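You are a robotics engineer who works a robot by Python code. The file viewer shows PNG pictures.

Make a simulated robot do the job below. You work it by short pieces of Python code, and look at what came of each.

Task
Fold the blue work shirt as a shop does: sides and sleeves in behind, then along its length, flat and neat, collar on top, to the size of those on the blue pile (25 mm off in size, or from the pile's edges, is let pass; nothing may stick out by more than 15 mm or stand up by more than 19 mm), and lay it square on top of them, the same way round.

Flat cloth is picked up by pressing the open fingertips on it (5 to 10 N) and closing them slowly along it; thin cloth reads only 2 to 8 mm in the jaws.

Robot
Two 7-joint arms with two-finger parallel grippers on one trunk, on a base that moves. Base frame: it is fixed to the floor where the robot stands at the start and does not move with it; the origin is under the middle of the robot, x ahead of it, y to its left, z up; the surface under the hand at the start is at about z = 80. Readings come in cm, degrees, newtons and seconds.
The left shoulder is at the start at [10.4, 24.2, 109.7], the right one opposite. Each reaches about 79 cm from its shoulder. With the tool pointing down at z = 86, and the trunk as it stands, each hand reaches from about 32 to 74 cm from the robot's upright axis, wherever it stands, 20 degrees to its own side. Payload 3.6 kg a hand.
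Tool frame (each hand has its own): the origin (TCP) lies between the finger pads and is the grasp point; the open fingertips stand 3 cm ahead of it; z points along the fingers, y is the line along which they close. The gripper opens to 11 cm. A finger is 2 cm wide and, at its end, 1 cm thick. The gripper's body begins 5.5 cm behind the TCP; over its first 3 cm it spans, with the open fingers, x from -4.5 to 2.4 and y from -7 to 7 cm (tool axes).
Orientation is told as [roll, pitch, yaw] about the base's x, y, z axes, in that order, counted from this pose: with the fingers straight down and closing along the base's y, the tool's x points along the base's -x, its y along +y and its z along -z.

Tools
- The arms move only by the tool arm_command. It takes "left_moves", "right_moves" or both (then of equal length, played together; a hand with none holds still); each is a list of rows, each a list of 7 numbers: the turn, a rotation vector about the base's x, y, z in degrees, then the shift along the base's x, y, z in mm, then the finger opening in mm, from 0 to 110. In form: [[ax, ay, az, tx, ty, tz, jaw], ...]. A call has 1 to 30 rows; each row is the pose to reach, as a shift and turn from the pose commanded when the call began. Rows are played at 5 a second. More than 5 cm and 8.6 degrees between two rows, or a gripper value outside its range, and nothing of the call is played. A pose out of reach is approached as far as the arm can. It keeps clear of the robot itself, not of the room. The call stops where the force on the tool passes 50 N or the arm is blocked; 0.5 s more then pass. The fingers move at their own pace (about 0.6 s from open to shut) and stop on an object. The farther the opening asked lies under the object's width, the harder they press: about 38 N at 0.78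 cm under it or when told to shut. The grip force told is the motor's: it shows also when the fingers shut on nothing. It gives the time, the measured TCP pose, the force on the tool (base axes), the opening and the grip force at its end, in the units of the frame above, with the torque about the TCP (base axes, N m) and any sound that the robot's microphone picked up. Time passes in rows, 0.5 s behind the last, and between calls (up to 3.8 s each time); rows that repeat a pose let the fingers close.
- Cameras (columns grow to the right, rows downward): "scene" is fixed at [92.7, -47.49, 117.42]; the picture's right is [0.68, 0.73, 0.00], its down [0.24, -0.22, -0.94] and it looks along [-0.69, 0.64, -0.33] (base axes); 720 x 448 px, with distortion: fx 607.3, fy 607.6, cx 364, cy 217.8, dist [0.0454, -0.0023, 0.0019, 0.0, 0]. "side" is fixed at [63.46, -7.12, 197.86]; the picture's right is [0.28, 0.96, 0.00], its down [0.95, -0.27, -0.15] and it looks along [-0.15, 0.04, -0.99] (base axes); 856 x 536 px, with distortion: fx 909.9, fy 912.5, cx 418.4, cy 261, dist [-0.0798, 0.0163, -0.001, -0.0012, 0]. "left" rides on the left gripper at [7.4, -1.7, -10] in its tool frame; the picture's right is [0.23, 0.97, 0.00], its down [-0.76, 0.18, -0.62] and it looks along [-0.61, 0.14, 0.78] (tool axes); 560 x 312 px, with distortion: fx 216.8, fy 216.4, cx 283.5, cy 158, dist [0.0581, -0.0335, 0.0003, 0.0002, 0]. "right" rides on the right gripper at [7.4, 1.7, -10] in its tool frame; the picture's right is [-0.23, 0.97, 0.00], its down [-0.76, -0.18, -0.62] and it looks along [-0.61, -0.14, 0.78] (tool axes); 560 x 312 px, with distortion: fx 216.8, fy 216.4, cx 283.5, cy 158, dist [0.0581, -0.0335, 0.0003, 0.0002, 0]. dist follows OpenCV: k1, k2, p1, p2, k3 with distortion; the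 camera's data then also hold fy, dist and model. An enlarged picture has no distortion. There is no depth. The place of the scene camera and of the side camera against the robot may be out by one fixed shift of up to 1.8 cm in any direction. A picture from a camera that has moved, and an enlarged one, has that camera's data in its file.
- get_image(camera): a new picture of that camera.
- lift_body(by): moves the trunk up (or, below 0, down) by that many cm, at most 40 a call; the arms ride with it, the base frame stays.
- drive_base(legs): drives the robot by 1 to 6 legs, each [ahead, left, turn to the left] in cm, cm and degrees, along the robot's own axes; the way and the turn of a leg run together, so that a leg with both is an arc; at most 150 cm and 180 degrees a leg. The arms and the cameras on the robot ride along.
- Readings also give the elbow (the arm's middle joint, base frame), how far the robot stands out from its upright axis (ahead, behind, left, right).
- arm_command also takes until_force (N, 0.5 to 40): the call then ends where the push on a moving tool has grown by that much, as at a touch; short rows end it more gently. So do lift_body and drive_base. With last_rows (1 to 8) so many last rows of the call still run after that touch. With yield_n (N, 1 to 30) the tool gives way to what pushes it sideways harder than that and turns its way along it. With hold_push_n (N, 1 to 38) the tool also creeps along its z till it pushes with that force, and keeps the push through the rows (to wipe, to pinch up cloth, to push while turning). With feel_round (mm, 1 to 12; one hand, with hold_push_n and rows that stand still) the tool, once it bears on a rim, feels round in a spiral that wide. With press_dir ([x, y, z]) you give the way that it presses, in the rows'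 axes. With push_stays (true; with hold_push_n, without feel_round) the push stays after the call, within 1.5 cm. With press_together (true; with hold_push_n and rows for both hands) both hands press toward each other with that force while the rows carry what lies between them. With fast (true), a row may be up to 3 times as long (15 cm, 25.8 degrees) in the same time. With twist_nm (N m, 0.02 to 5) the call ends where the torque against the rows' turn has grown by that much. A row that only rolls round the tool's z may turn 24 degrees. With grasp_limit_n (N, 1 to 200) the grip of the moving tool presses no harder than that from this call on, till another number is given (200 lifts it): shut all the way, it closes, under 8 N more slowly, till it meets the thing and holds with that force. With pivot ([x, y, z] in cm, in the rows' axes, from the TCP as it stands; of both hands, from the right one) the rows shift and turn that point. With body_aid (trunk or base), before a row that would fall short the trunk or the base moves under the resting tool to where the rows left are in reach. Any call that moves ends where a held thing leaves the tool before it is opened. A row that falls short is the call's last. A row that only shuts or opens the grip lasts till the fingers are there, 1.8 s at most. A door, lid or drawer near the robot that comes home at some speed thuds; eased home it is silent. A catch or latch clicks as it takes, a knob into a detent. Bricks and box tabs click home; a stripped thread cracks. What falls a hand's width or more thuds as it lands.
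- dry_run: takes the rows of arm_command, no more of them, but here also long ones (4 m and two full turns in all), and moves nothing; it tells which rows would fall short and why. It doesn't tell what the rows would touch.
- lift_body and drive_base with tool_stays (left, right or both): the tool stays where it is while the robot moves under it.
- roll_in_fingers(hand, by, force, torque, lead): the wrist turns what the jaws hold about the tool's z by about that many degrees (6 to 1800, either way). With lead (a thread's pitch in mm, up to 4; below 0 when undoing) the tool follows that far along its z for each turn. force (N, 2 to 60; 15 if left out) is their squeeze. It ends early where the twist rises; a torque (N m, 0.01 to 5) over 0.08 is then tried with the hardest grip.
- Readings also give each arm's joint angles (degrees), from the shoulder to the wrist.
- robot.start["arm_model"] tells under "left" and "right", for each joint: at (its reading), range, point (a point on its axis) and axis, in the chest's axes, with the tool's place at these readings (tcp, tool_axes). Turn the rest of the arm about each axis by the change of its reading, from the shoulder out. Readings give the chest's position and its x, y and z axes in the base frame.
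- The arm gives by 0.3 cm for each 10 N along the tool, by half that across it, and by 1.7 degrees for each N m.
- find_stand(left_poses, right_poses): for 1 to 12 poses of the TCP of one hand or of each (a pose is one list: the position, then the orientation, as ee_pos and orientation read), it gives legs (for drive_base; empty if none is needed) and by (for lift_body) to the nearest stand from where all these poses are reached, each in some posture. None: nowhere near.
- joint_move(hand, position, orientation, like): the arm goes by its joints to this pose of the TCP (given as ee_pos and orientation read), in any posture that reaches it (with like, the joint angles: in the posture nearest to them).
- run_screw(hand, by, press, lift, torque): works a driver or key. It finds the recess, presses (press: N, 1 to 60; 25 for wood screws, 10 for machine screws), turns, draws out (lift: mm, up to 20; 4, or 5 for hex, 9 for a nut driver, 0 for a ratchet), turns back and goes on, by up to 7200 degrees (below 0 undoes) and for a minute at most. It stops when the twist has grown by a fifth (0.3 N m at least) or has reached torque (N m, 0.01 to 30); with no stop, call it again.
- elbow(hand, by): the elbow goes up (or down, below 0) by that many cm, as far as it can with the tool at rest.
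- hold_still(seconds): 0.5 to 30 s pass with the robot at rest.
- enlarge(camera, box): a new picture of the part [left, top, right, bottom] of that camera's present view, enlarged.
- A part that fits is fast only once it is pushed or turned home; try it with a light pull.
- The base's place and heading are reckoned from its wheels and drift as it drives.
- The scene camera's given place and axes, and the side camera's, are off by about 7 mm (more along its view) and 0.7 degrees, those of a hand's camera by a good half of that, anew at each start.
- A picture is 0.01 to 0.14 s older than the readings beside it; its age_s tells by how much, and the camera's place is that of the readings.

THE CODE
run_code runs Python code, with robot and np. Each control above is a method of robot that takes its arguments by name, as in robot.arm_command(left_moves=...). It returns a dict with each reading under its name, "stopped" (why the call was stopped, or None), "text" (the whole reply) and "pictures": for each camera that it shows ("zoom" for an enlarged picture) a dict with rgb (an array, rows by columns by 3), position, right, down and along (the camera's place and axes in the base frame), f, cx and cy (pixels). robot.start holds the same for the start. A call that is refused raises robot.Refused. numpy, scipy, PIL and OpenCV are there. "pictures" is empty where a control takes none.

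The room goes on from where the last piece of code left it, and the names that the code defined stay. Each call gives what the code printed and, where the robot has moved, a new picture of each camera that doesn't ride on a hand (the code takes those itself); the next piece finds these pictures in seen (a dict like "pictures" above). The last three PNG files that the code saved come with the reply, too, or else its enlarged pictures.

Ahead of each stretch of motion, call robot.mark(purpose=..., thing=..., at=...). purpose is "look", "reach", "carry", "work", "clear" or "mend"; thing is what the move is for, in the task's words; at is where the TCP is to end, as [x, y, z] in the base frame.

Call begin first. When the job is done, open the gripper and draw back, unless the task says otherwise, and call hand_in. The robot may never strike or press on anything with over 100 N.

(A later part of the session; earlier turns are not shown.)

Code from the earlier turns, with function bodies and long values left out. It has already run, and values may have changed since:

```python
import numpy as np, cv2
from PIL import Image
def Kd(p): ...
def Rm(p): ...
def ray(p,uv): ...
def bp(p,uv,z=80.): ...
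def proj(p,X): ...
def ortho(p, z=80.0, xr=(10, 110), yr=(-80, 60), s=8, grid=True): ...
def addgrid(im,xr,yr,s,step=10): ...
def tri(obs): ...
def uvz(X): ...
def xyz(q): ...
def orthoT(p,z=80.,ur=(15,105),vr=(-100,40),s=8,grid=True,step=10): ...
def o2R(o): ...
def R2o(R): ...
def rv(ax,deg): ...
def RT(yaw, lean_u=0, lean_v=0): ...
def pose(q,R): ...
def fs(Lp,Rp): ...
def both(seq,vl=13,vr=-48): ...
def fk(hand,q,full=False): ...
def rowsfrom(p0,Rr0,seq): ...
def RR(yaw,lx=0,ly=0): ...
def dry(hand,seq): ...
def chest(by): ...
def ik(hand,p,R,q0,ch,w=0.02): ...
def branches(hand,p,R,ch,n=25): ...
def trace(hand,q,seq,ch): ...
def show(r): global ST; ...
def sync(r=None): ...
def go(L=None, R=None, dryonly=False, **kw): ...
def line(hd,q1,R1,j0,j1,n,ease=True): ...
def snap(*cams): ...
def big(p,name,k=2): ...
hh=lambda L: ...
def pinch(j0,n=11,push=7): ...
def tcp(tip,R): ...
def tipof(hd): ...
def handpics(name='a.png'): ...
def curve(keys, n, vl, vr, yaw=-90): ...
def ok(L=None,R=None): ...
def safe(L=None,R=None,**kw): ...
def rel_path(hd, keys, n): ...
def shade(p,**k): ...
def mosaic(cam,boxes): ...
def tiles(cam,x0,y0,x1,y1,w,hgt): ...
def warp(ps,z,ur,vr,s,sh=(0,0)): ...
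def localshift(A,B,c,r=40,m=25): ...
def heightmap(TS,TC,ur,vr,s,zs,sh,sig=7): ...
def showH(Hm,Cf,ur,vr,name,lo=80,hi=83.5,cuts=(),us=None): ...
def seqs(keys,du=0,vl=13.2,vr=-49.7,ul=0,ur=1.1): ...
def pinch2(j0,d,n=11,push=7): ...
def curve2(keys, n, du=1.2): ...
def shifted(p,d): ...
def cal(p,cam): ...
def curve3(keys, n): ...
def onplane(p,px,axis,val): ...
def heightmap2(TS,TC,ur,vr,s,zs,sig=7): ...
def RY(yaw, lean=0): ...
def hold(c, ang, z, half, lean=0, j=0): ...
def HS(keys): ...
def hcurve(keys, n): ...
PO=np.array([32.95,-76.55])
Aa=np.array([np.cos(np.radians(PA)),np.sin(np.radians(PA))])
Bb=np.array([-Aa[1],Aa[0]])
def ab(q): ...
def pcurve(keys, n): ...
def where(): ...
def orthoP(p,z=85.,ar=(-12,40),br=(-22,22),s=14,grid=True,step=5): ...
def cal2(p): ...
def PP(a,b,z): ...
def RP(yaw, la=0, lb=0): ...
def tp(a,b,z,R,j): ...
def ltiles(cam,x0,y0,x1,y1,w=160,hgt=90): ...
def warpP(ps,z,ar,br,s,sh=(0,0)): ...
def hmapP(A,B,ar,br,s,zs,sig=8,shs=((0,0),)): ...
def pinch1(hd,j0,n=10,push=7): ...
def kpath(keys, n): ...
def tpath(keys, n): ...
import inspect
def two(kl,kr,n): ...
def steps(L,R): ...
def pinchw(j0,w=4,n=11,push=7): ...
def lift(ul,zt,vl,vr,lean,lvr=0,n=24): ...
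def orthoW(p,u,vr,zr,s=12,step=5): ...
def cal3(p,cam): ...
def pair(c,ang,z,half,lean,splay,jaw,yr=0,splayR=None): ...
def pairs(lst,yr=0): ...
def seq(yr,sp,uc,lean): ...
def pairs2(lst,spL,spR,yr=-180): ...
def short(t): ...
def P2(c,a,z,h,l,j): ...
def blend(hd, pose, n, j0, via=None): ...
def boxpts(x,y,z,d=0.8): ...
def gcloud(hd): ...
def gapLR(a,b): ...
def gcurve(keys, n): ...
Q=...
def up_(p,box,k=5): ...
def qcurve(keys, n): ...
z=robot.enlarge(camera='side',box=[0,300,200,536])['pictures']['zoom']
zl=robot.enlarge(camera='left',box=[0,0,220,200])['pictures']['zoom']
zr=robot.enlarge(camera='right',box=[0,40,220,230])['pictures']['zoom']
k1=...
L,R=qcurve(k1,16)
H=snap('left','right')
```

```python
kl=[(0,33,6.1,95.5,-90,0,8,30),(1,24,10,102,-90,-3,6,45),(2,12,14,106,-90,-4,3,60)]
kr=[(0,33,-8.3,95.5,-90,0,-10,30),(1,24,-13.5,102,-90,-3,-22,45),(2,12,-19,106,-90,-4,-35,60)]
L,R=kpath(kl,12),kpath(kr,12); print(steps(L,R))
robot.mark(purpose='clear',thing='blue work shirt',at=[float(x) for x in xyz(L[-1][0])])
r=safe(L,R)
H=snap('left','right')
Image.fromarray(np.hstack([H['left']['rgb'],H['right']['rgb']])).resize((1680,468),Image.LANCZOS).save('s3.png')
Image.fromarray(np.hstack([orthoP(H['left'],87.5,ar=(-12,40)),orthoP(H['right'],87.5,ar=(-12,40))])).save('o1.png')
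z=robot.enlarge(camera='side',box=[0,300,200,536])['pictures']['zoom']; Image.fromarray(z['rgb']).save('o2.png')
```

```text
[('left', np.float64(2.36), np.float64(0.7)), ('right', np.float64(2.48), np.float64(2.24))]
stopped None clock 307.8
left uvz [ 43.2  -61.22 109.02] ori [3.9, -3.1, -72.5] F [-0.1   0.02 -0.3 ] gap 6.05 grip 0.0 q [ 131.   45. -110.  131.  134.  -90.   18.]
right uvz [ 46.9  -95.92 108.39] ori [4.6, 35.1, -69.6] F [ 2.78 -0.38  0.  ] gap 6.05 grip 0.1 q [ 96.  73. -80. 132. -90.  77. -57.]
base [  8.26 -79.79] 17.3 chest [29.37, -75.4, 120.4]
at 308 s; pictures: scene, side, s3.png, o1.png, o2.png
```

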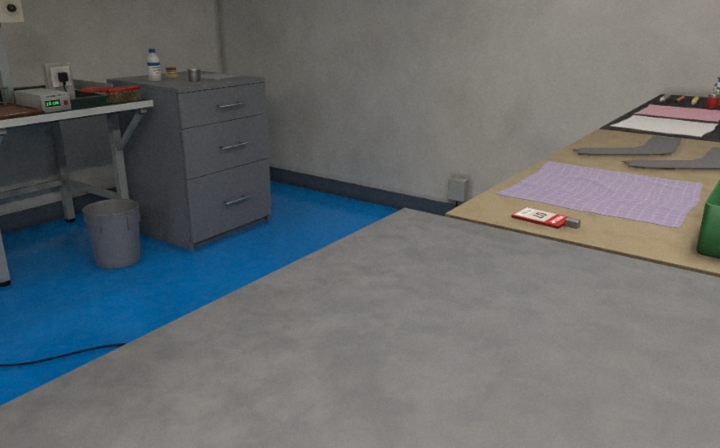

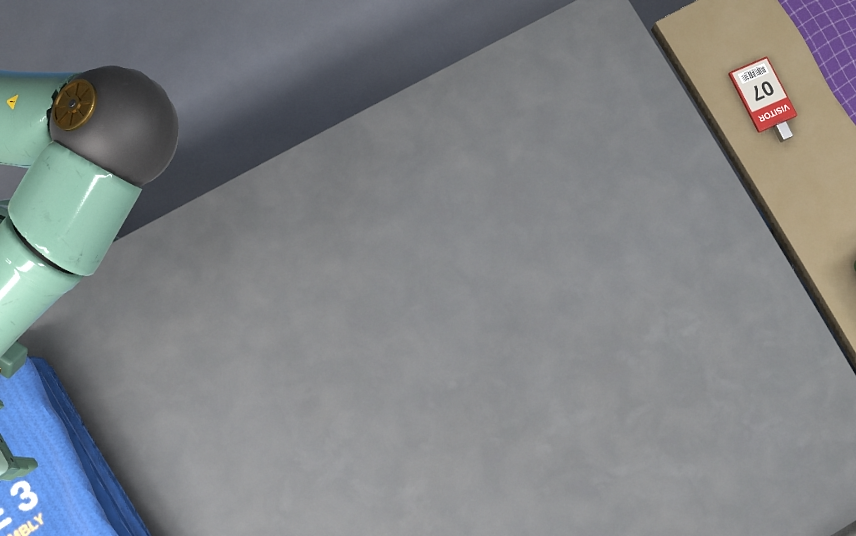

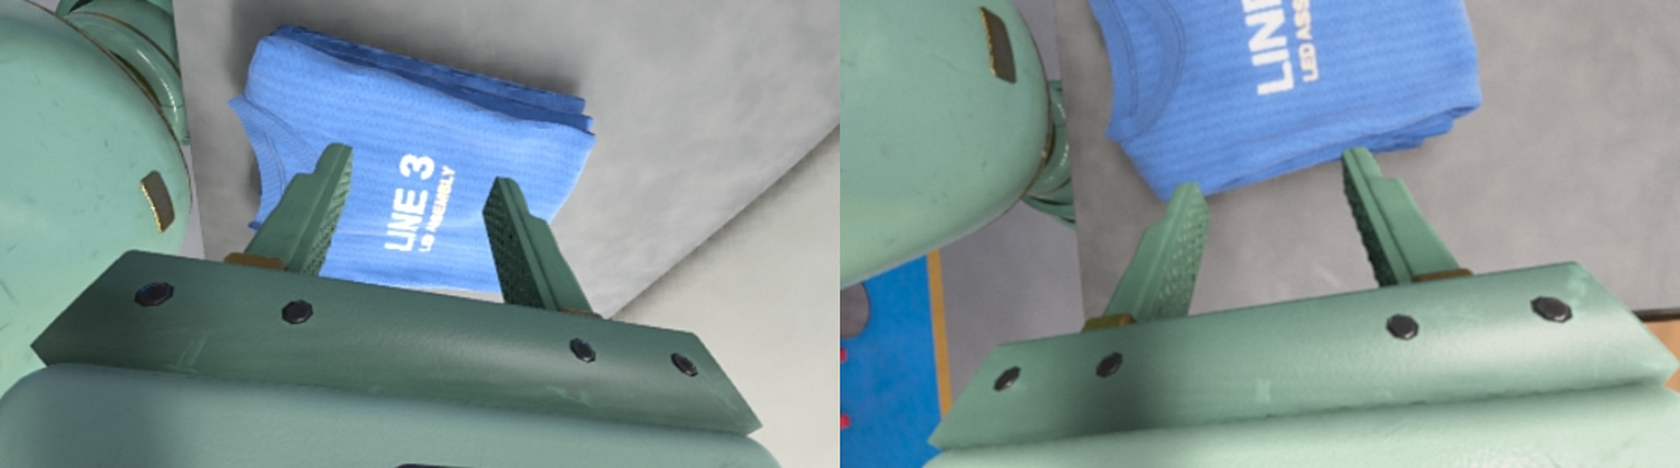

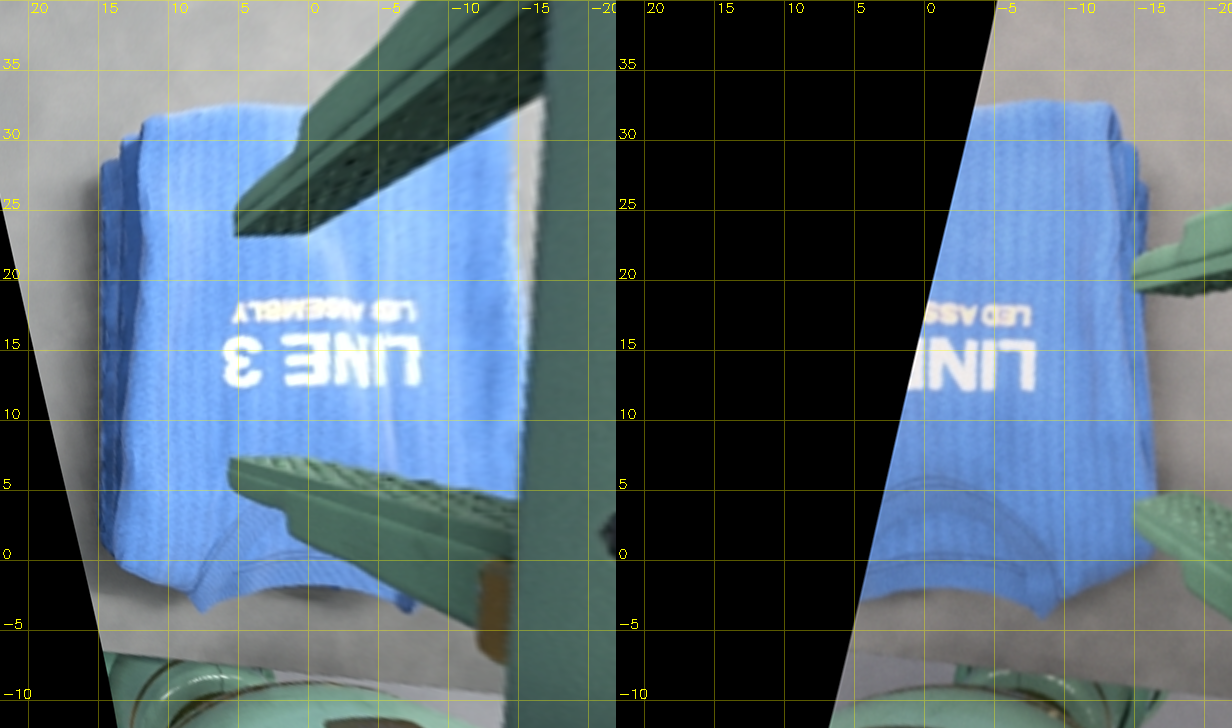

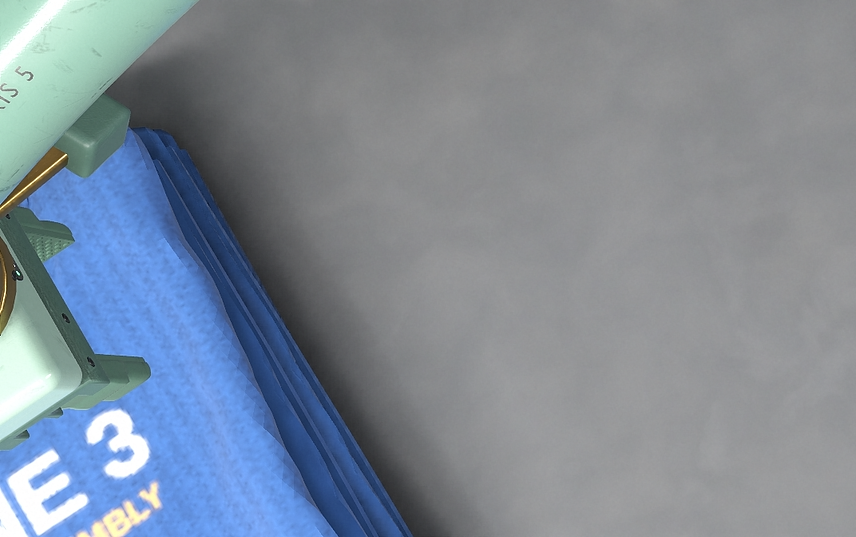

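```python
TL=ltiles('left',140,0,410,200); TR=ltiles('right',160,0,440,150)
def mosaic(ps,z,ar,br,s):
    as_=ar[1]-(np.arange(int((ar[1]-ar[0])*s))+.5)/s; bs=br[1]-(np.arange(int((br[1]-br[0])*s))+.5)/s
    Bv,Av=np.meshgrid(bs,as_); X=xyz(np.c_[PO+Av.ravel()[:,None]*Aa+Bv.ravel()[:,None]*Bb,np.full(Av.size,z)])
    acc=np.zeros(Av.shape+(3,),np.float32); wt=np.zeros(Av.shape,np.float32)
    for p in ps:
        uv=proj(p,X).astype(np.float32); mx=uv[:,0].reshape(Av.shape); my=uv[:,1].reshape(Av.shape)
        h_,w_=p['rgb'].shape[:2]; w=np.clip(np.minimum(np.minimum(mx,w_-1-mx),np.minimum(my,h_-1-my))/20,0,1)
        acc+=w[...,None]*cv2.remap(np.ascontiguousarray(p['rgb']),mx,my,cv2.INTER_LINEAR); wt+=w
    return (acc/np.maximum(wt,1e-3)[...,None]).astype(np.uint8)
ar=(-8,36)
a=addgrid(mosaic(TL,87,ar,(-18,18),22),ar,(-18,18),22,4); b=addgrid(mosaic(TR,87,ar,(-20,4),22),ar,(-20,4),22,4)
Image.fromarray(np.hstack([a,b])).save('o1.png')
Hm,Cf=hmapP(TL,TR,(-8,36),(-20,18),12,np.arange(84.5,91,0.1),sig=8)
showH(Hm,Cf,(-8,36),(-20,18),'o2.png',lo=85.8,hi=90,cuts=[2,0,-2,-4,-6,-8,-10,-12,-14],us=np.arange(-2,33,2.))
for p in (TL[0],TR[0]): print(np.round(ab(uvz(p['position'])),1),round(p['position'][2],1))
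```

```text
u      -2    0    2    4    6    8   10   12   14   16   18   20   22   24   26   28   30   32
   2 -0.1    -    -    -    -    -    -    -    -    -    -    -    -    -    -    -    -    -
   0  1.9    -    -    -    -    -    -    -  2.8    -    -    - -0.9    -    -    -    -    -
  -2  1.9    -    -    -    -    - -0.6  2.8  4.7  3.9  3.2    -    -    -    -    -    -    -
  -4  1.6    -    -    -    -    - -0.5  4.6 -0.1  4.6  4.5    -    -    -    -    -    -    -
  -6  3.7    -    -    -    -  1.9  5.1  3.7  3.7    -    -  3.4  3.4  3.3    -    -    -    -
  -8    -    -    -    -    -  3.6 -0.2    -  1.7    -    -  3.4  3.4  3.4  3.3    -    -    -
 -10    -    -    -    -    -  0.9  0.8  0.8  4.9  1.7    -    -    -    -    -    -    -    -
 -12    -    -    -    -    -  0.1  0.1    -    - -0.8 -0.7 -0.7 -0.8    - -1.1    -    -    -
 -14    -    -    -    -    -    -    -    -    - -0.6    -    -    -    -    -    -    -    -
[ 9.4 22.1] 118.5
[ 12.7 -20.5] 120.9
at 308 s; pictures: o1.png, o2.png
```

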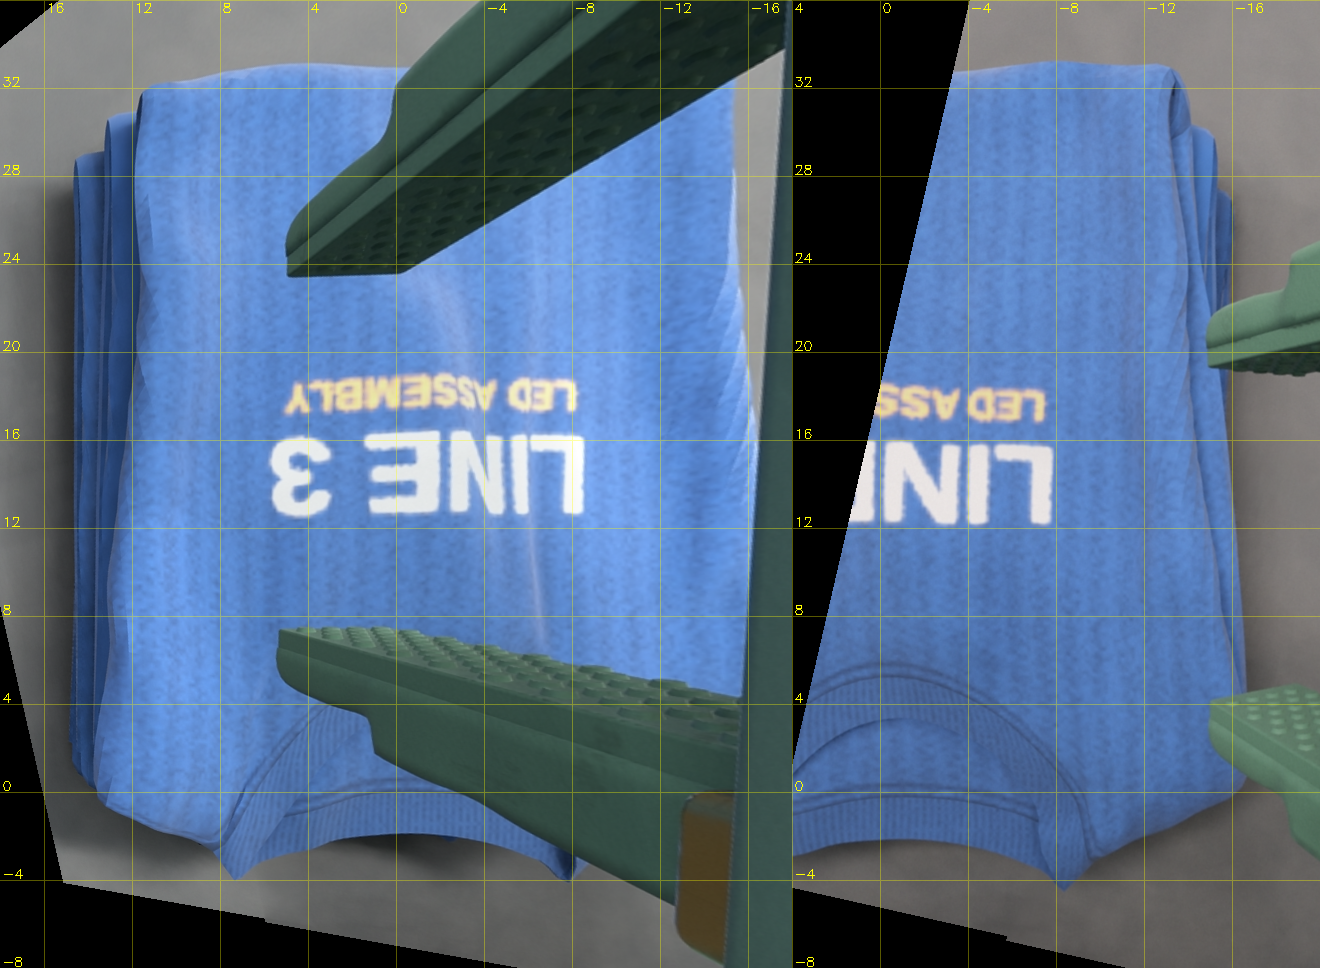

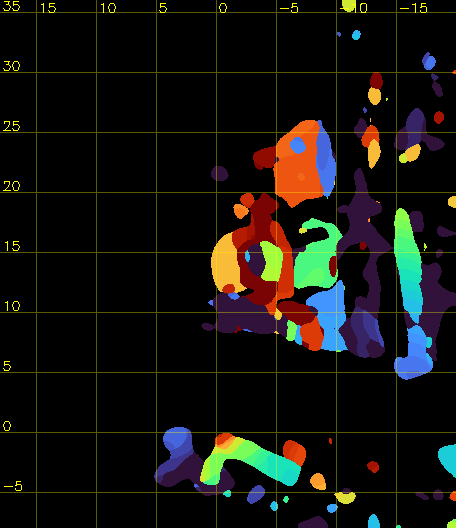

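```python
Hm,Cf=hmapP(TL,TR,(-8,36),(-20,18),12,np.arange(85,91,0.1),sig=9,shs=[(x,0) for x in (-0.75,-0.6,-0.45,-0.3,-0.15)])
showH(Hm,Cf,(-8,36),(-20,18),'o2.png',lo=85.8,hi=90,cuts=[2,0,-2,-4,-6,-8,-10,-12,-14],us=np.arange(-2,33,2.))
zs_=[robot.enlarge(camera='side',box=b)['pictures']['zoom'] for b in ([0,345,150,440],[0,400,150,495],[0,441,150,536])]
Image.fromarray(np.vstack([z['rgb'] for z in zs_[::2]])).save('o3.png')
sc=[cal3(z,'side') for z in zs_]
a=addgrid(mosaic(sc,87,(-6,30),(0,18),24),(-6,30),(0,18),24,2); b=addgrid(mosaic(TL,87,(-6,30),(0,18),24),(-6,30),(0,18),24,2); c=orthoP(cal3(Q['side'],'side'),85,ar=(-6,30),br=(0,18),s=24,step=2)
Image.fromarray(np.hstack([a,b,c])).save('o1.png')
```

```text
u      -2    0    2    4    6    8   10   12   14   16   18   20   22   24   26   28   30   32
   2  1.0  1.3    -    -    -    - -0.7    -    -    -    -    -    -    -    -    -    -    -
   0 -0.4  0.7    -    -    -    -  2.5  2.7  2.8  2.8 -0.7 -0.7 -0.8    -    -    -    -    -
  -2  0.6    -    -    -    -  2.5  2.7  2.8  4.7  2.6  0.7  0.2    -    -    -    -    -    -
  -4  0.6    -    -    -    -  2.5  2.5  2.3 -0.0  2.1  2.0  1.9  1.7  1.5    -    -    -    -
  -6    -    -    -    -    -  4.4  2.7  3.7  3.7  1.9  1.8  1.7  1.7  1.6    -    -    -    -
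  -8    -    -    -    -    -  1.8  1.8  1.8  1.8  1.7  1.7  1.6  1.6  1.5  1.5    -    -    -
 -10    -    -    -    -    -  1.9  1.8  1.8  1.7  1.7  1.7  1.6  1.6  1.6    -    -    -    -
 -12    -    -    -    -    - -0.0  0.1    -    - -0.7 -0.7 -0.7    -    -    -    -    -    -
 -14    -    -    -    -    -    -    -    -    -    -    -    -    -    -    -    -    -    -
at 308 s; pictures: o2.png, o3.png, o1.png
```

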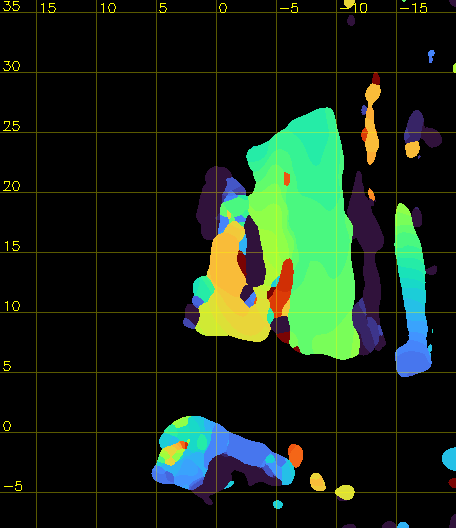

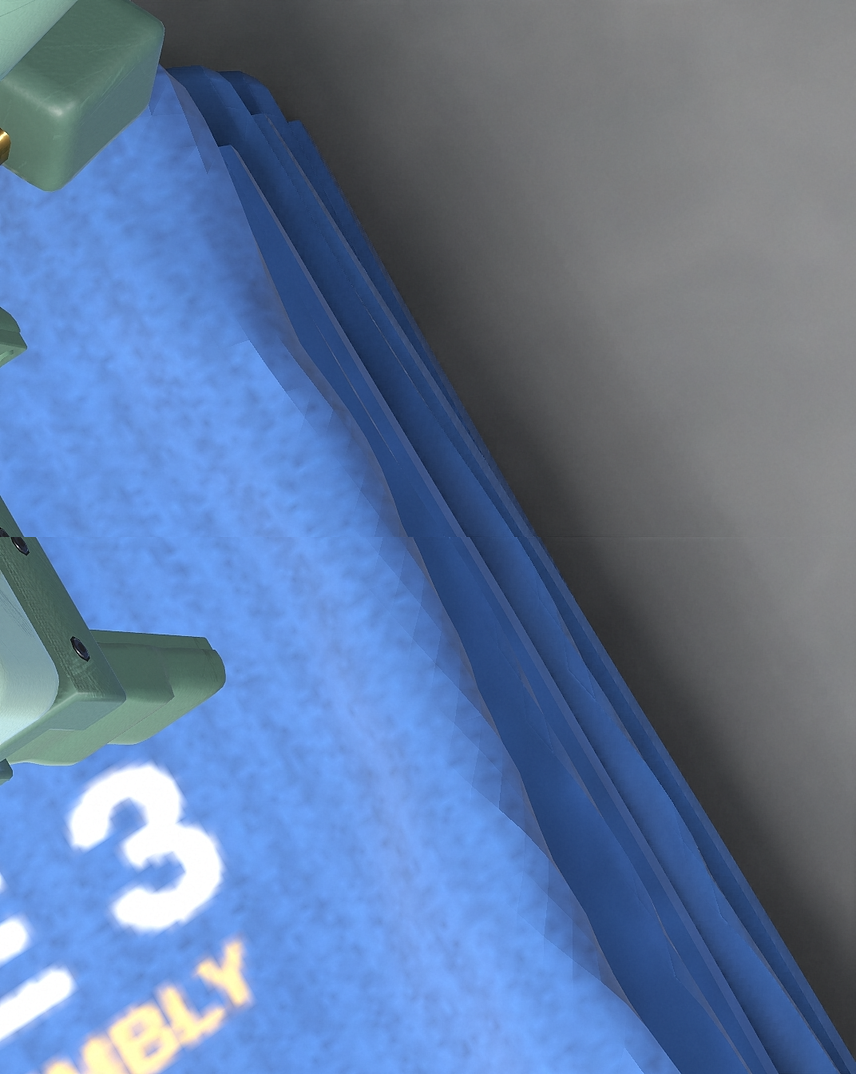

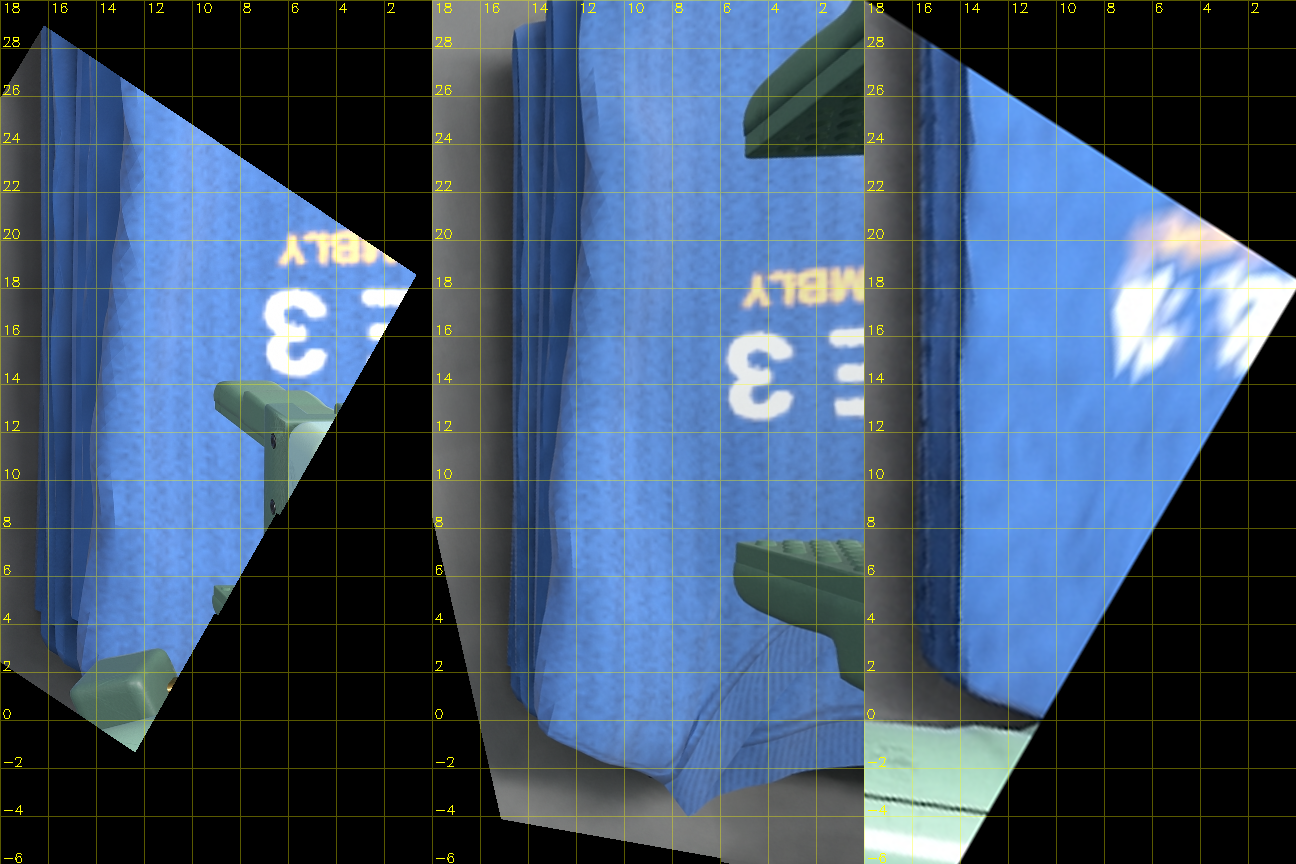

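```python
kr=[(0,12,-19,106,-90,-4,-35,60),(1,9,-19.8,96,-90,-2,-17,62),(2,7.3,-19.8,88,-90,0,-4,64),(2.6,7.2,-18.9,85.7,-90,0,0,64)]
R=kpath(kr,12); print(steps(None,R))
robot.mark(purpose='reach',thing='blue work shirt',at=[float(x) for x in xyz(R[-1][0])])
r=safe(None,R)
H=snap('left','right')
Image.fromarray(np.hstack([H['left']['rgb'],H['right']['rgb']])).resize((1680,468),Image.LANCZOS).save('s3.png')
z=robot.enlarge(camera='right',box=[130,0,450,180])['pictures']['zoom']
Image.fromarray(z['rgb']).resize((1120,624),Image.LANCZOS).save('o2.png')
Image.fromarray(orthoP(H['right'],86.3,ar=(-8,26),br=(-24,-6),s=26,step=2)).save('o1.png')
```

```text
[('right', np.float64(2.34), np.float64(4.36))]
stopped None clock 310.7
left uvz [ 43.15 -61.23 109.05] ori [3.9, -3.0, -72.5] F [-0.57  0.22 -0.1 ] gap 6.05 grip 0.0 q [ 131.   45. -110.  131.  134.  -90.   18.]
right uvz [ 42.06 -94.62  88.68] ori [0.3, 0.0, -72.3] F [-0.26 -0.25  1.  ] gap 6.33 grip 0.1 q [  86.   48. -106.  134. -141.   93.  -29.]
base [  8.26 -79.79] 17.3 chest [29.3, -75.41, 120.41]
at 311 s; pictures: scene, side, s3.png, o2.png, o1.png
```

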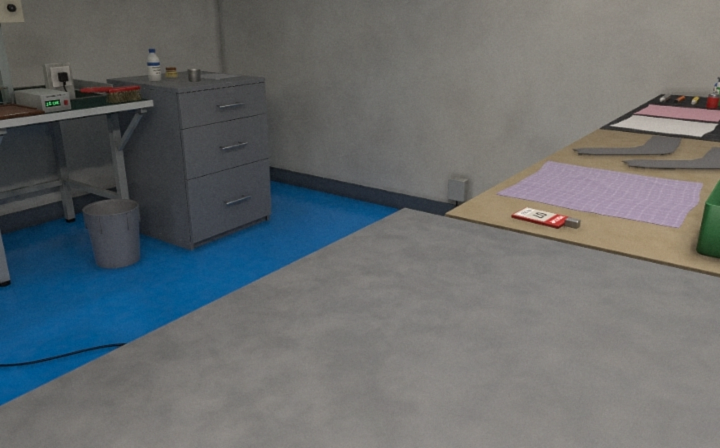

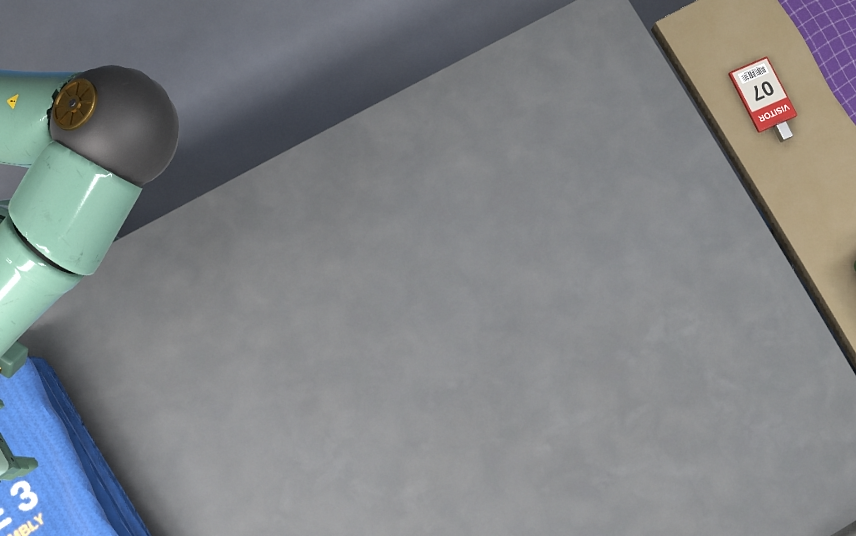

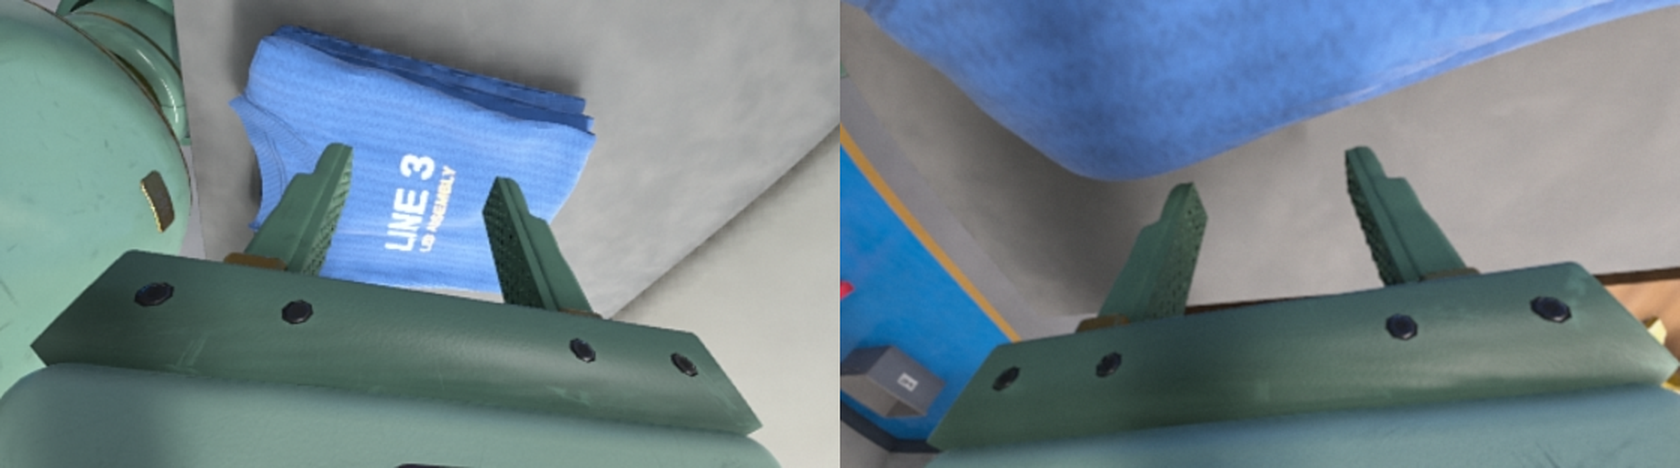

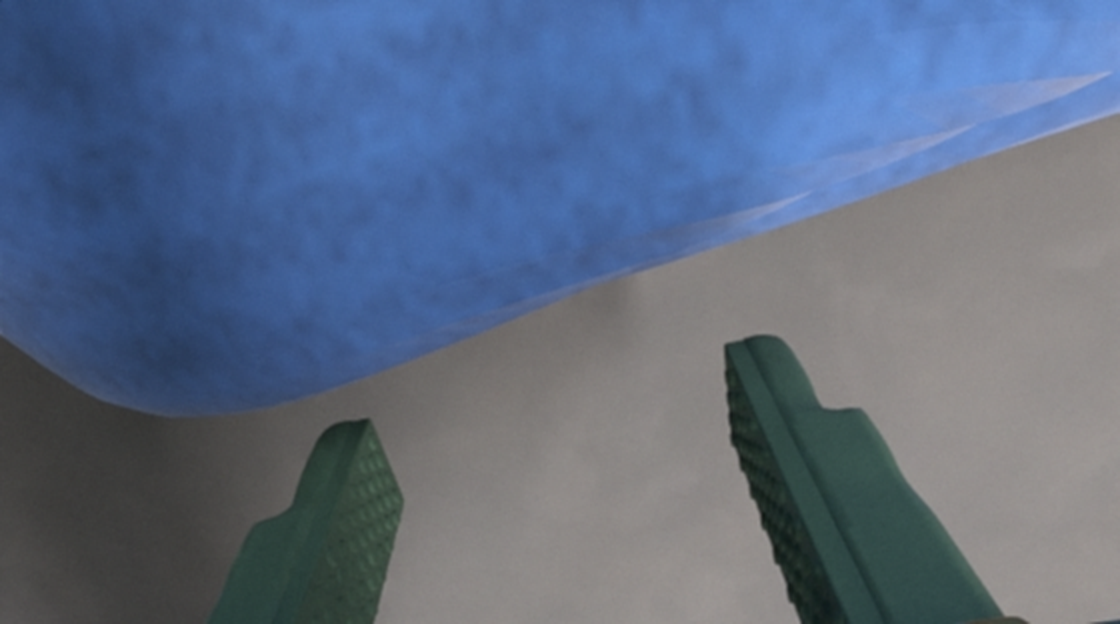

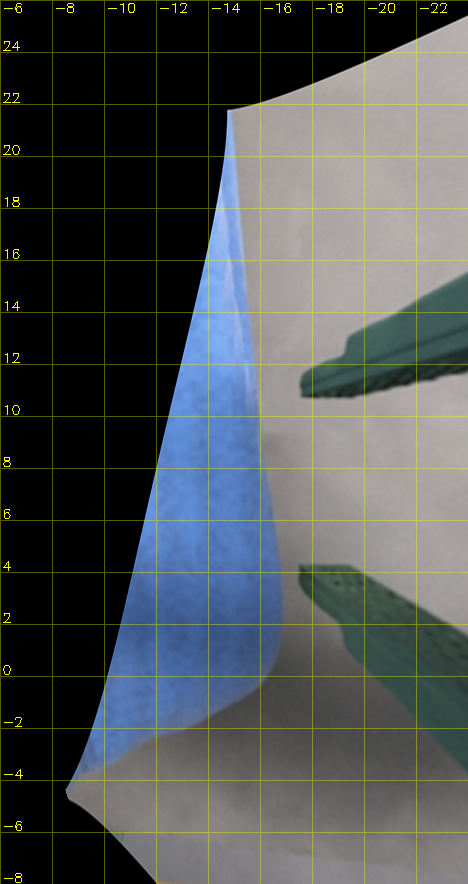

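```python
kr=[(0,7.2,-18.9,85.7,-90,0,0,64),(1,6.4,-17.7,85.05,-90,0,0,64),(2,6.3,-16.85,85.35,-90,0,0,64),(2.8,6.3,-16.35,85.9,-90,0,0,64),(3.5,6.3,-15.85,86.15,-90,0,0,64),(4.7,6.3,-14.9,86.2,-90,0,0,64)]
R=kpath(kr,10); print(steps(None,R))
robot.mark(purpose='work',thing='blue work shirt',at=[float(x) for x in xyz(R[-1][0])])
r=safe(None,R,until_force=6); print(ab(tipof('right')),tipof('right')[2])
H=snap('left','right')
z=robot.enlarge(camera='right',box=[130,0,450,180])['pictures']['zoom']; z2=robot.enlarge(camera='left',box=[130,0,450,200])['pictures']['zoom']
Image.fromarray(np.vstack([z['rgb'],z2['rgb']])).resize((1120,1248),Image.LANCZOS).save('o2.png')
Image.fromarray(np.hstack([orthoP(H['left'],87,ar=(-8,36),br=(-18,18),s=20,step=4),orthoP(H['right'],87,ar=(-8,36),br=(-24,-6),s=20,step=2)])).save('o1.png')
```

```text
[('right', np.float64(0.9), 0)]
stopped None clock 313.2
left uvz [ 43.17 -61.2  109.04] ori [3.9, -3.0, -72.5] F [-0.51  0.    0.1 ] gap 6.05 grip 0.1 q [ 131.   45. -110.  131.  134.  -90.   18.]
right uvz [ 40.77 -90.78  89.2 ] ori [0.2, 0.0, -72.3] F [-0.28 -0.86  1.1 ] gap 6.33 grip 0.0 q [  86.   40. -105.  134. -142.   97.  -23.]
base [  8.26 -79.79] 17.3 chest [29.31, -75.38, 120.41]
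[  6.3  -14.96] 86.20001827702663
at 313 s; pictures: scene, side, o2.png, o1.png
```

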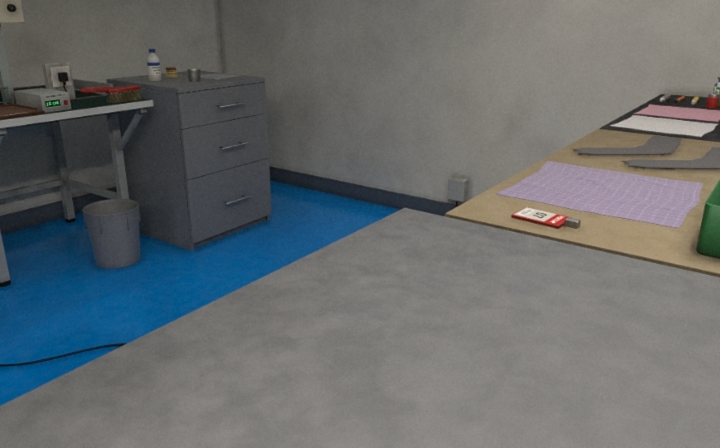

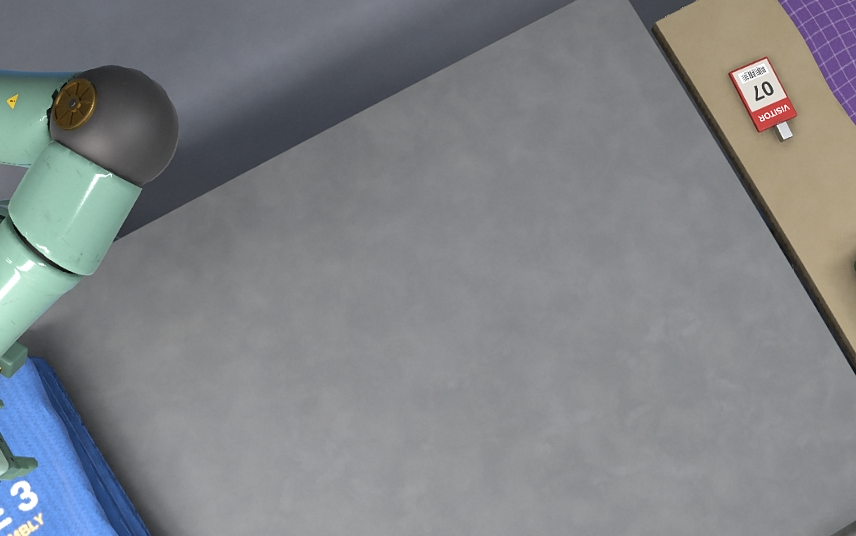

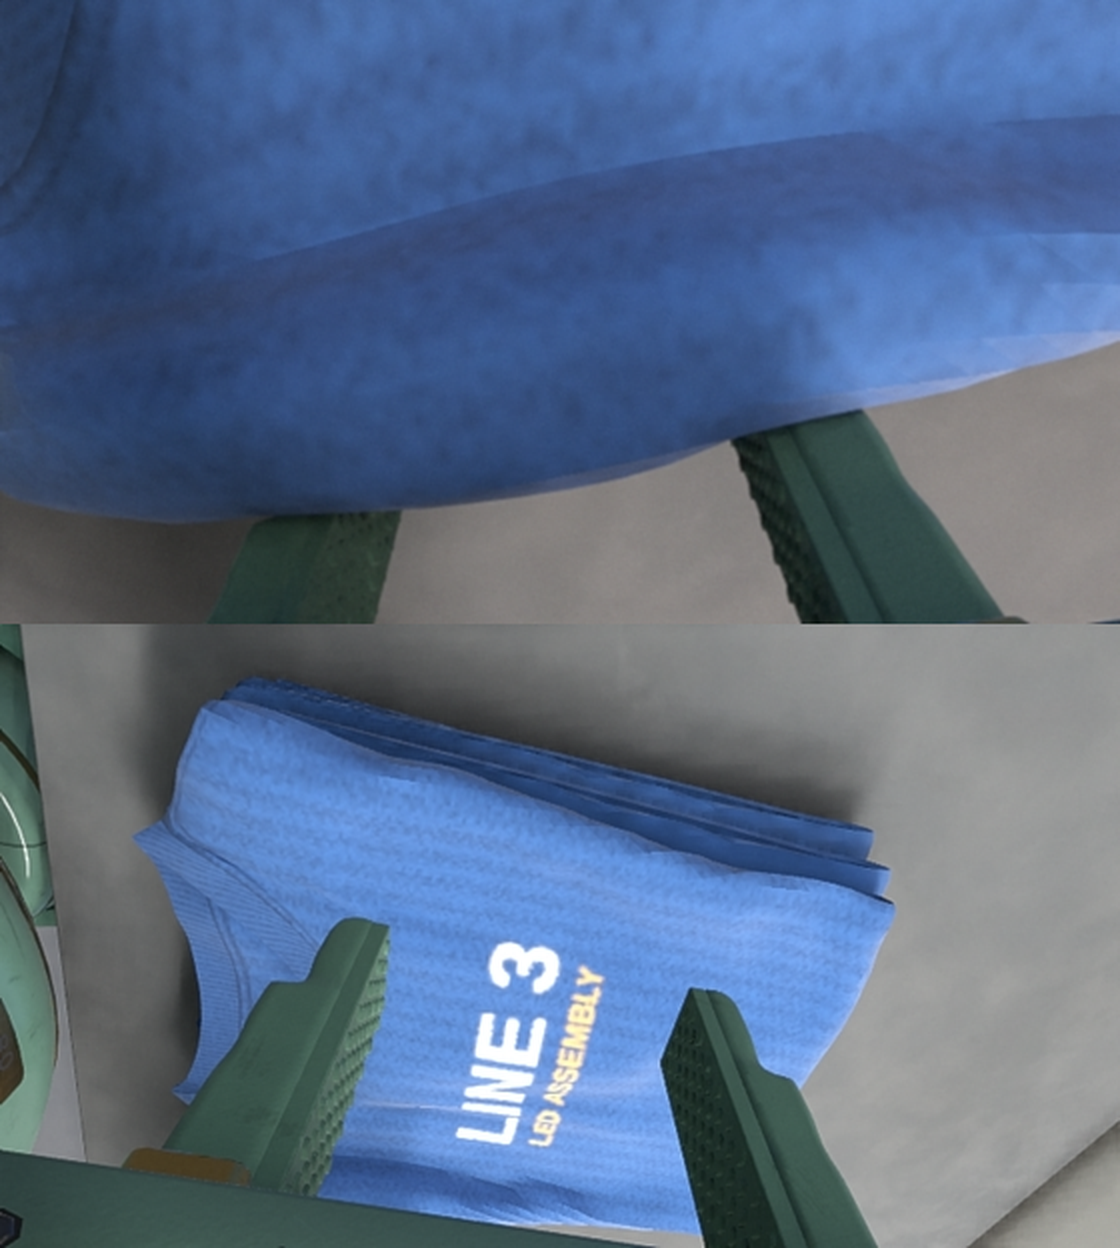

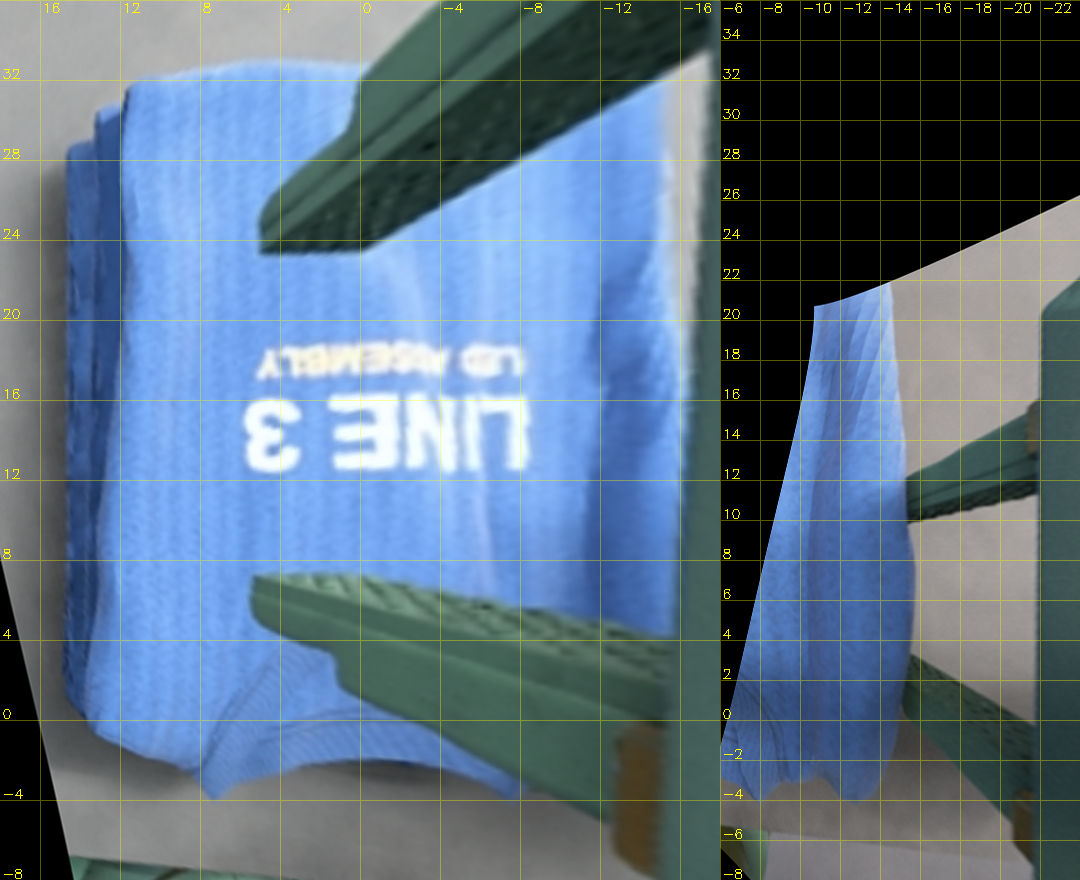

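```python
kr=[(0,6.3,-14.96,86.2,-90,0,0,64),(1,6.3,-16.3,86.25,-90,0,0,64),(2,6.5,-18.3,87,-90,0,-2,64),(3,8,-19.6,93,-90,-2,-14,64),(4.3,12,-19,102,-90,-4,-32,90)]
R=kpath(kr,13); print(steps(None,R))
robot.mark(purpose='clear',thing='blue work shirt',at=[float(x) for x in xyz(R[-1][0])])
r=safe(None,R)
TR0=TR; TL0=TL
TR=ltiles('right',120,0,470,170); TL=ltiles('left',140,0,410,200)
ar=(-8,36)
a=addgrid(mosaic(TL,87,ar,(-18,18),20),ar,(-18,18),20,4); b=addgrid(mosaic(TR,87,ar,(-20,-2),20),ar,(-20,-2),20,2); c=addgrid(mosaic(TR0,87,ar,(-20,-2),20),ar,(-20,-2),20,2)
Image.fromarray(np.hstack([a,b,c])).save('o1.png')
Hm,Cf=hmapP(TL,TR,(-8,36),(-20,18),12,np.arange(85,91,0.1),sig=9,shs=[(x,0) for x in (-0.75,-0.6,-0.45,-0.3,-0.15)])
showH(Hm,Cf,(-8,36),(-20,18),'o2.png',lo=85.8,hi=90,cuts=[0,-2,-4,-6,-8,-10,-11,-12,-13,-14],us=np.arange(-2,33,2.))
print(np.round(ab(uvz(TR[0]['position'])),1),round(TR[0]['position'][2],1))
```

```text
[('right', np.float64(2.61), np.float64(4.86))]
stopped None clock 316.3
left uvz [ 43.15 -61.22 109.04] ori [3.9, -3.0, -72.5] F [-0.29  0.06  0.3 ] gap 6.05 grip 0.1 q [ 131.   45. -110.  131.  134.  -90.   18.]
right uvz [ 46.85 -95.79 104.59] ori [4.8, 32.0, -69.6] F [ 2.35 -0.49  0.3 ] gap 9.02 grip 0.1 q [ 91.  72. -82. 133. -97.  75. -55.]
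base [  8.26 -79.79] 17.3 chest [29.3, -75.4, 120.41]
u      -2    0    2    4    6    8   10   12   14   16   18   20   22   24   26   28   30   32
   0  0.7  0.7    -    -    -    -    -    -    -    -    -    -    -    -    -    -    -    -
  -2  0.7    -    -    -    -    - -0.4 -0.5  0.1 -0.0    -    -    -    -    -    -    -    -
  -4  0.9    -    -    -    -    -  2.5  2.3  2.2  2.1  2.1 -0.7    -    -    -    -    -    -
  -6    -    -    -    -    -    -  2.7  3.7  3.7  1.9  1.7  1.8  1.7  1.7    -    -    -    -
  -8    -    -    -    -    -  1.9  1.9  1.8  1.8  1.8  1.8  1.7  1.6  1.6  1.5    -    -    -
 -10    -    -    -    -    -  1.9  1.9  1.8  1.8  1.7  1.7  1.7  1.7  1.7    -    -    -    -
 -11    -    -    -    -    -  0.1  1.9  1.9  1.8  1.8    -    -    -    -    -    -    -    -
 -12    -    -    -    -    - -0.8  0.3    -    - -0.6 -0.6 -0.6    -    -    -    -    -    -
 -13    -    -    -    -    - -0.8 -0.7 -0.7    - -0.5    -    -    -  2.9    -  2.8    -    -
 -14    -    -    -    -    -    -    -    -    -    -    -    -    -    -    -    -    -    -
[ 12.6 -19.7] 117.1
at 316 s; pictures: scene, side, o1.png, o2.png
```

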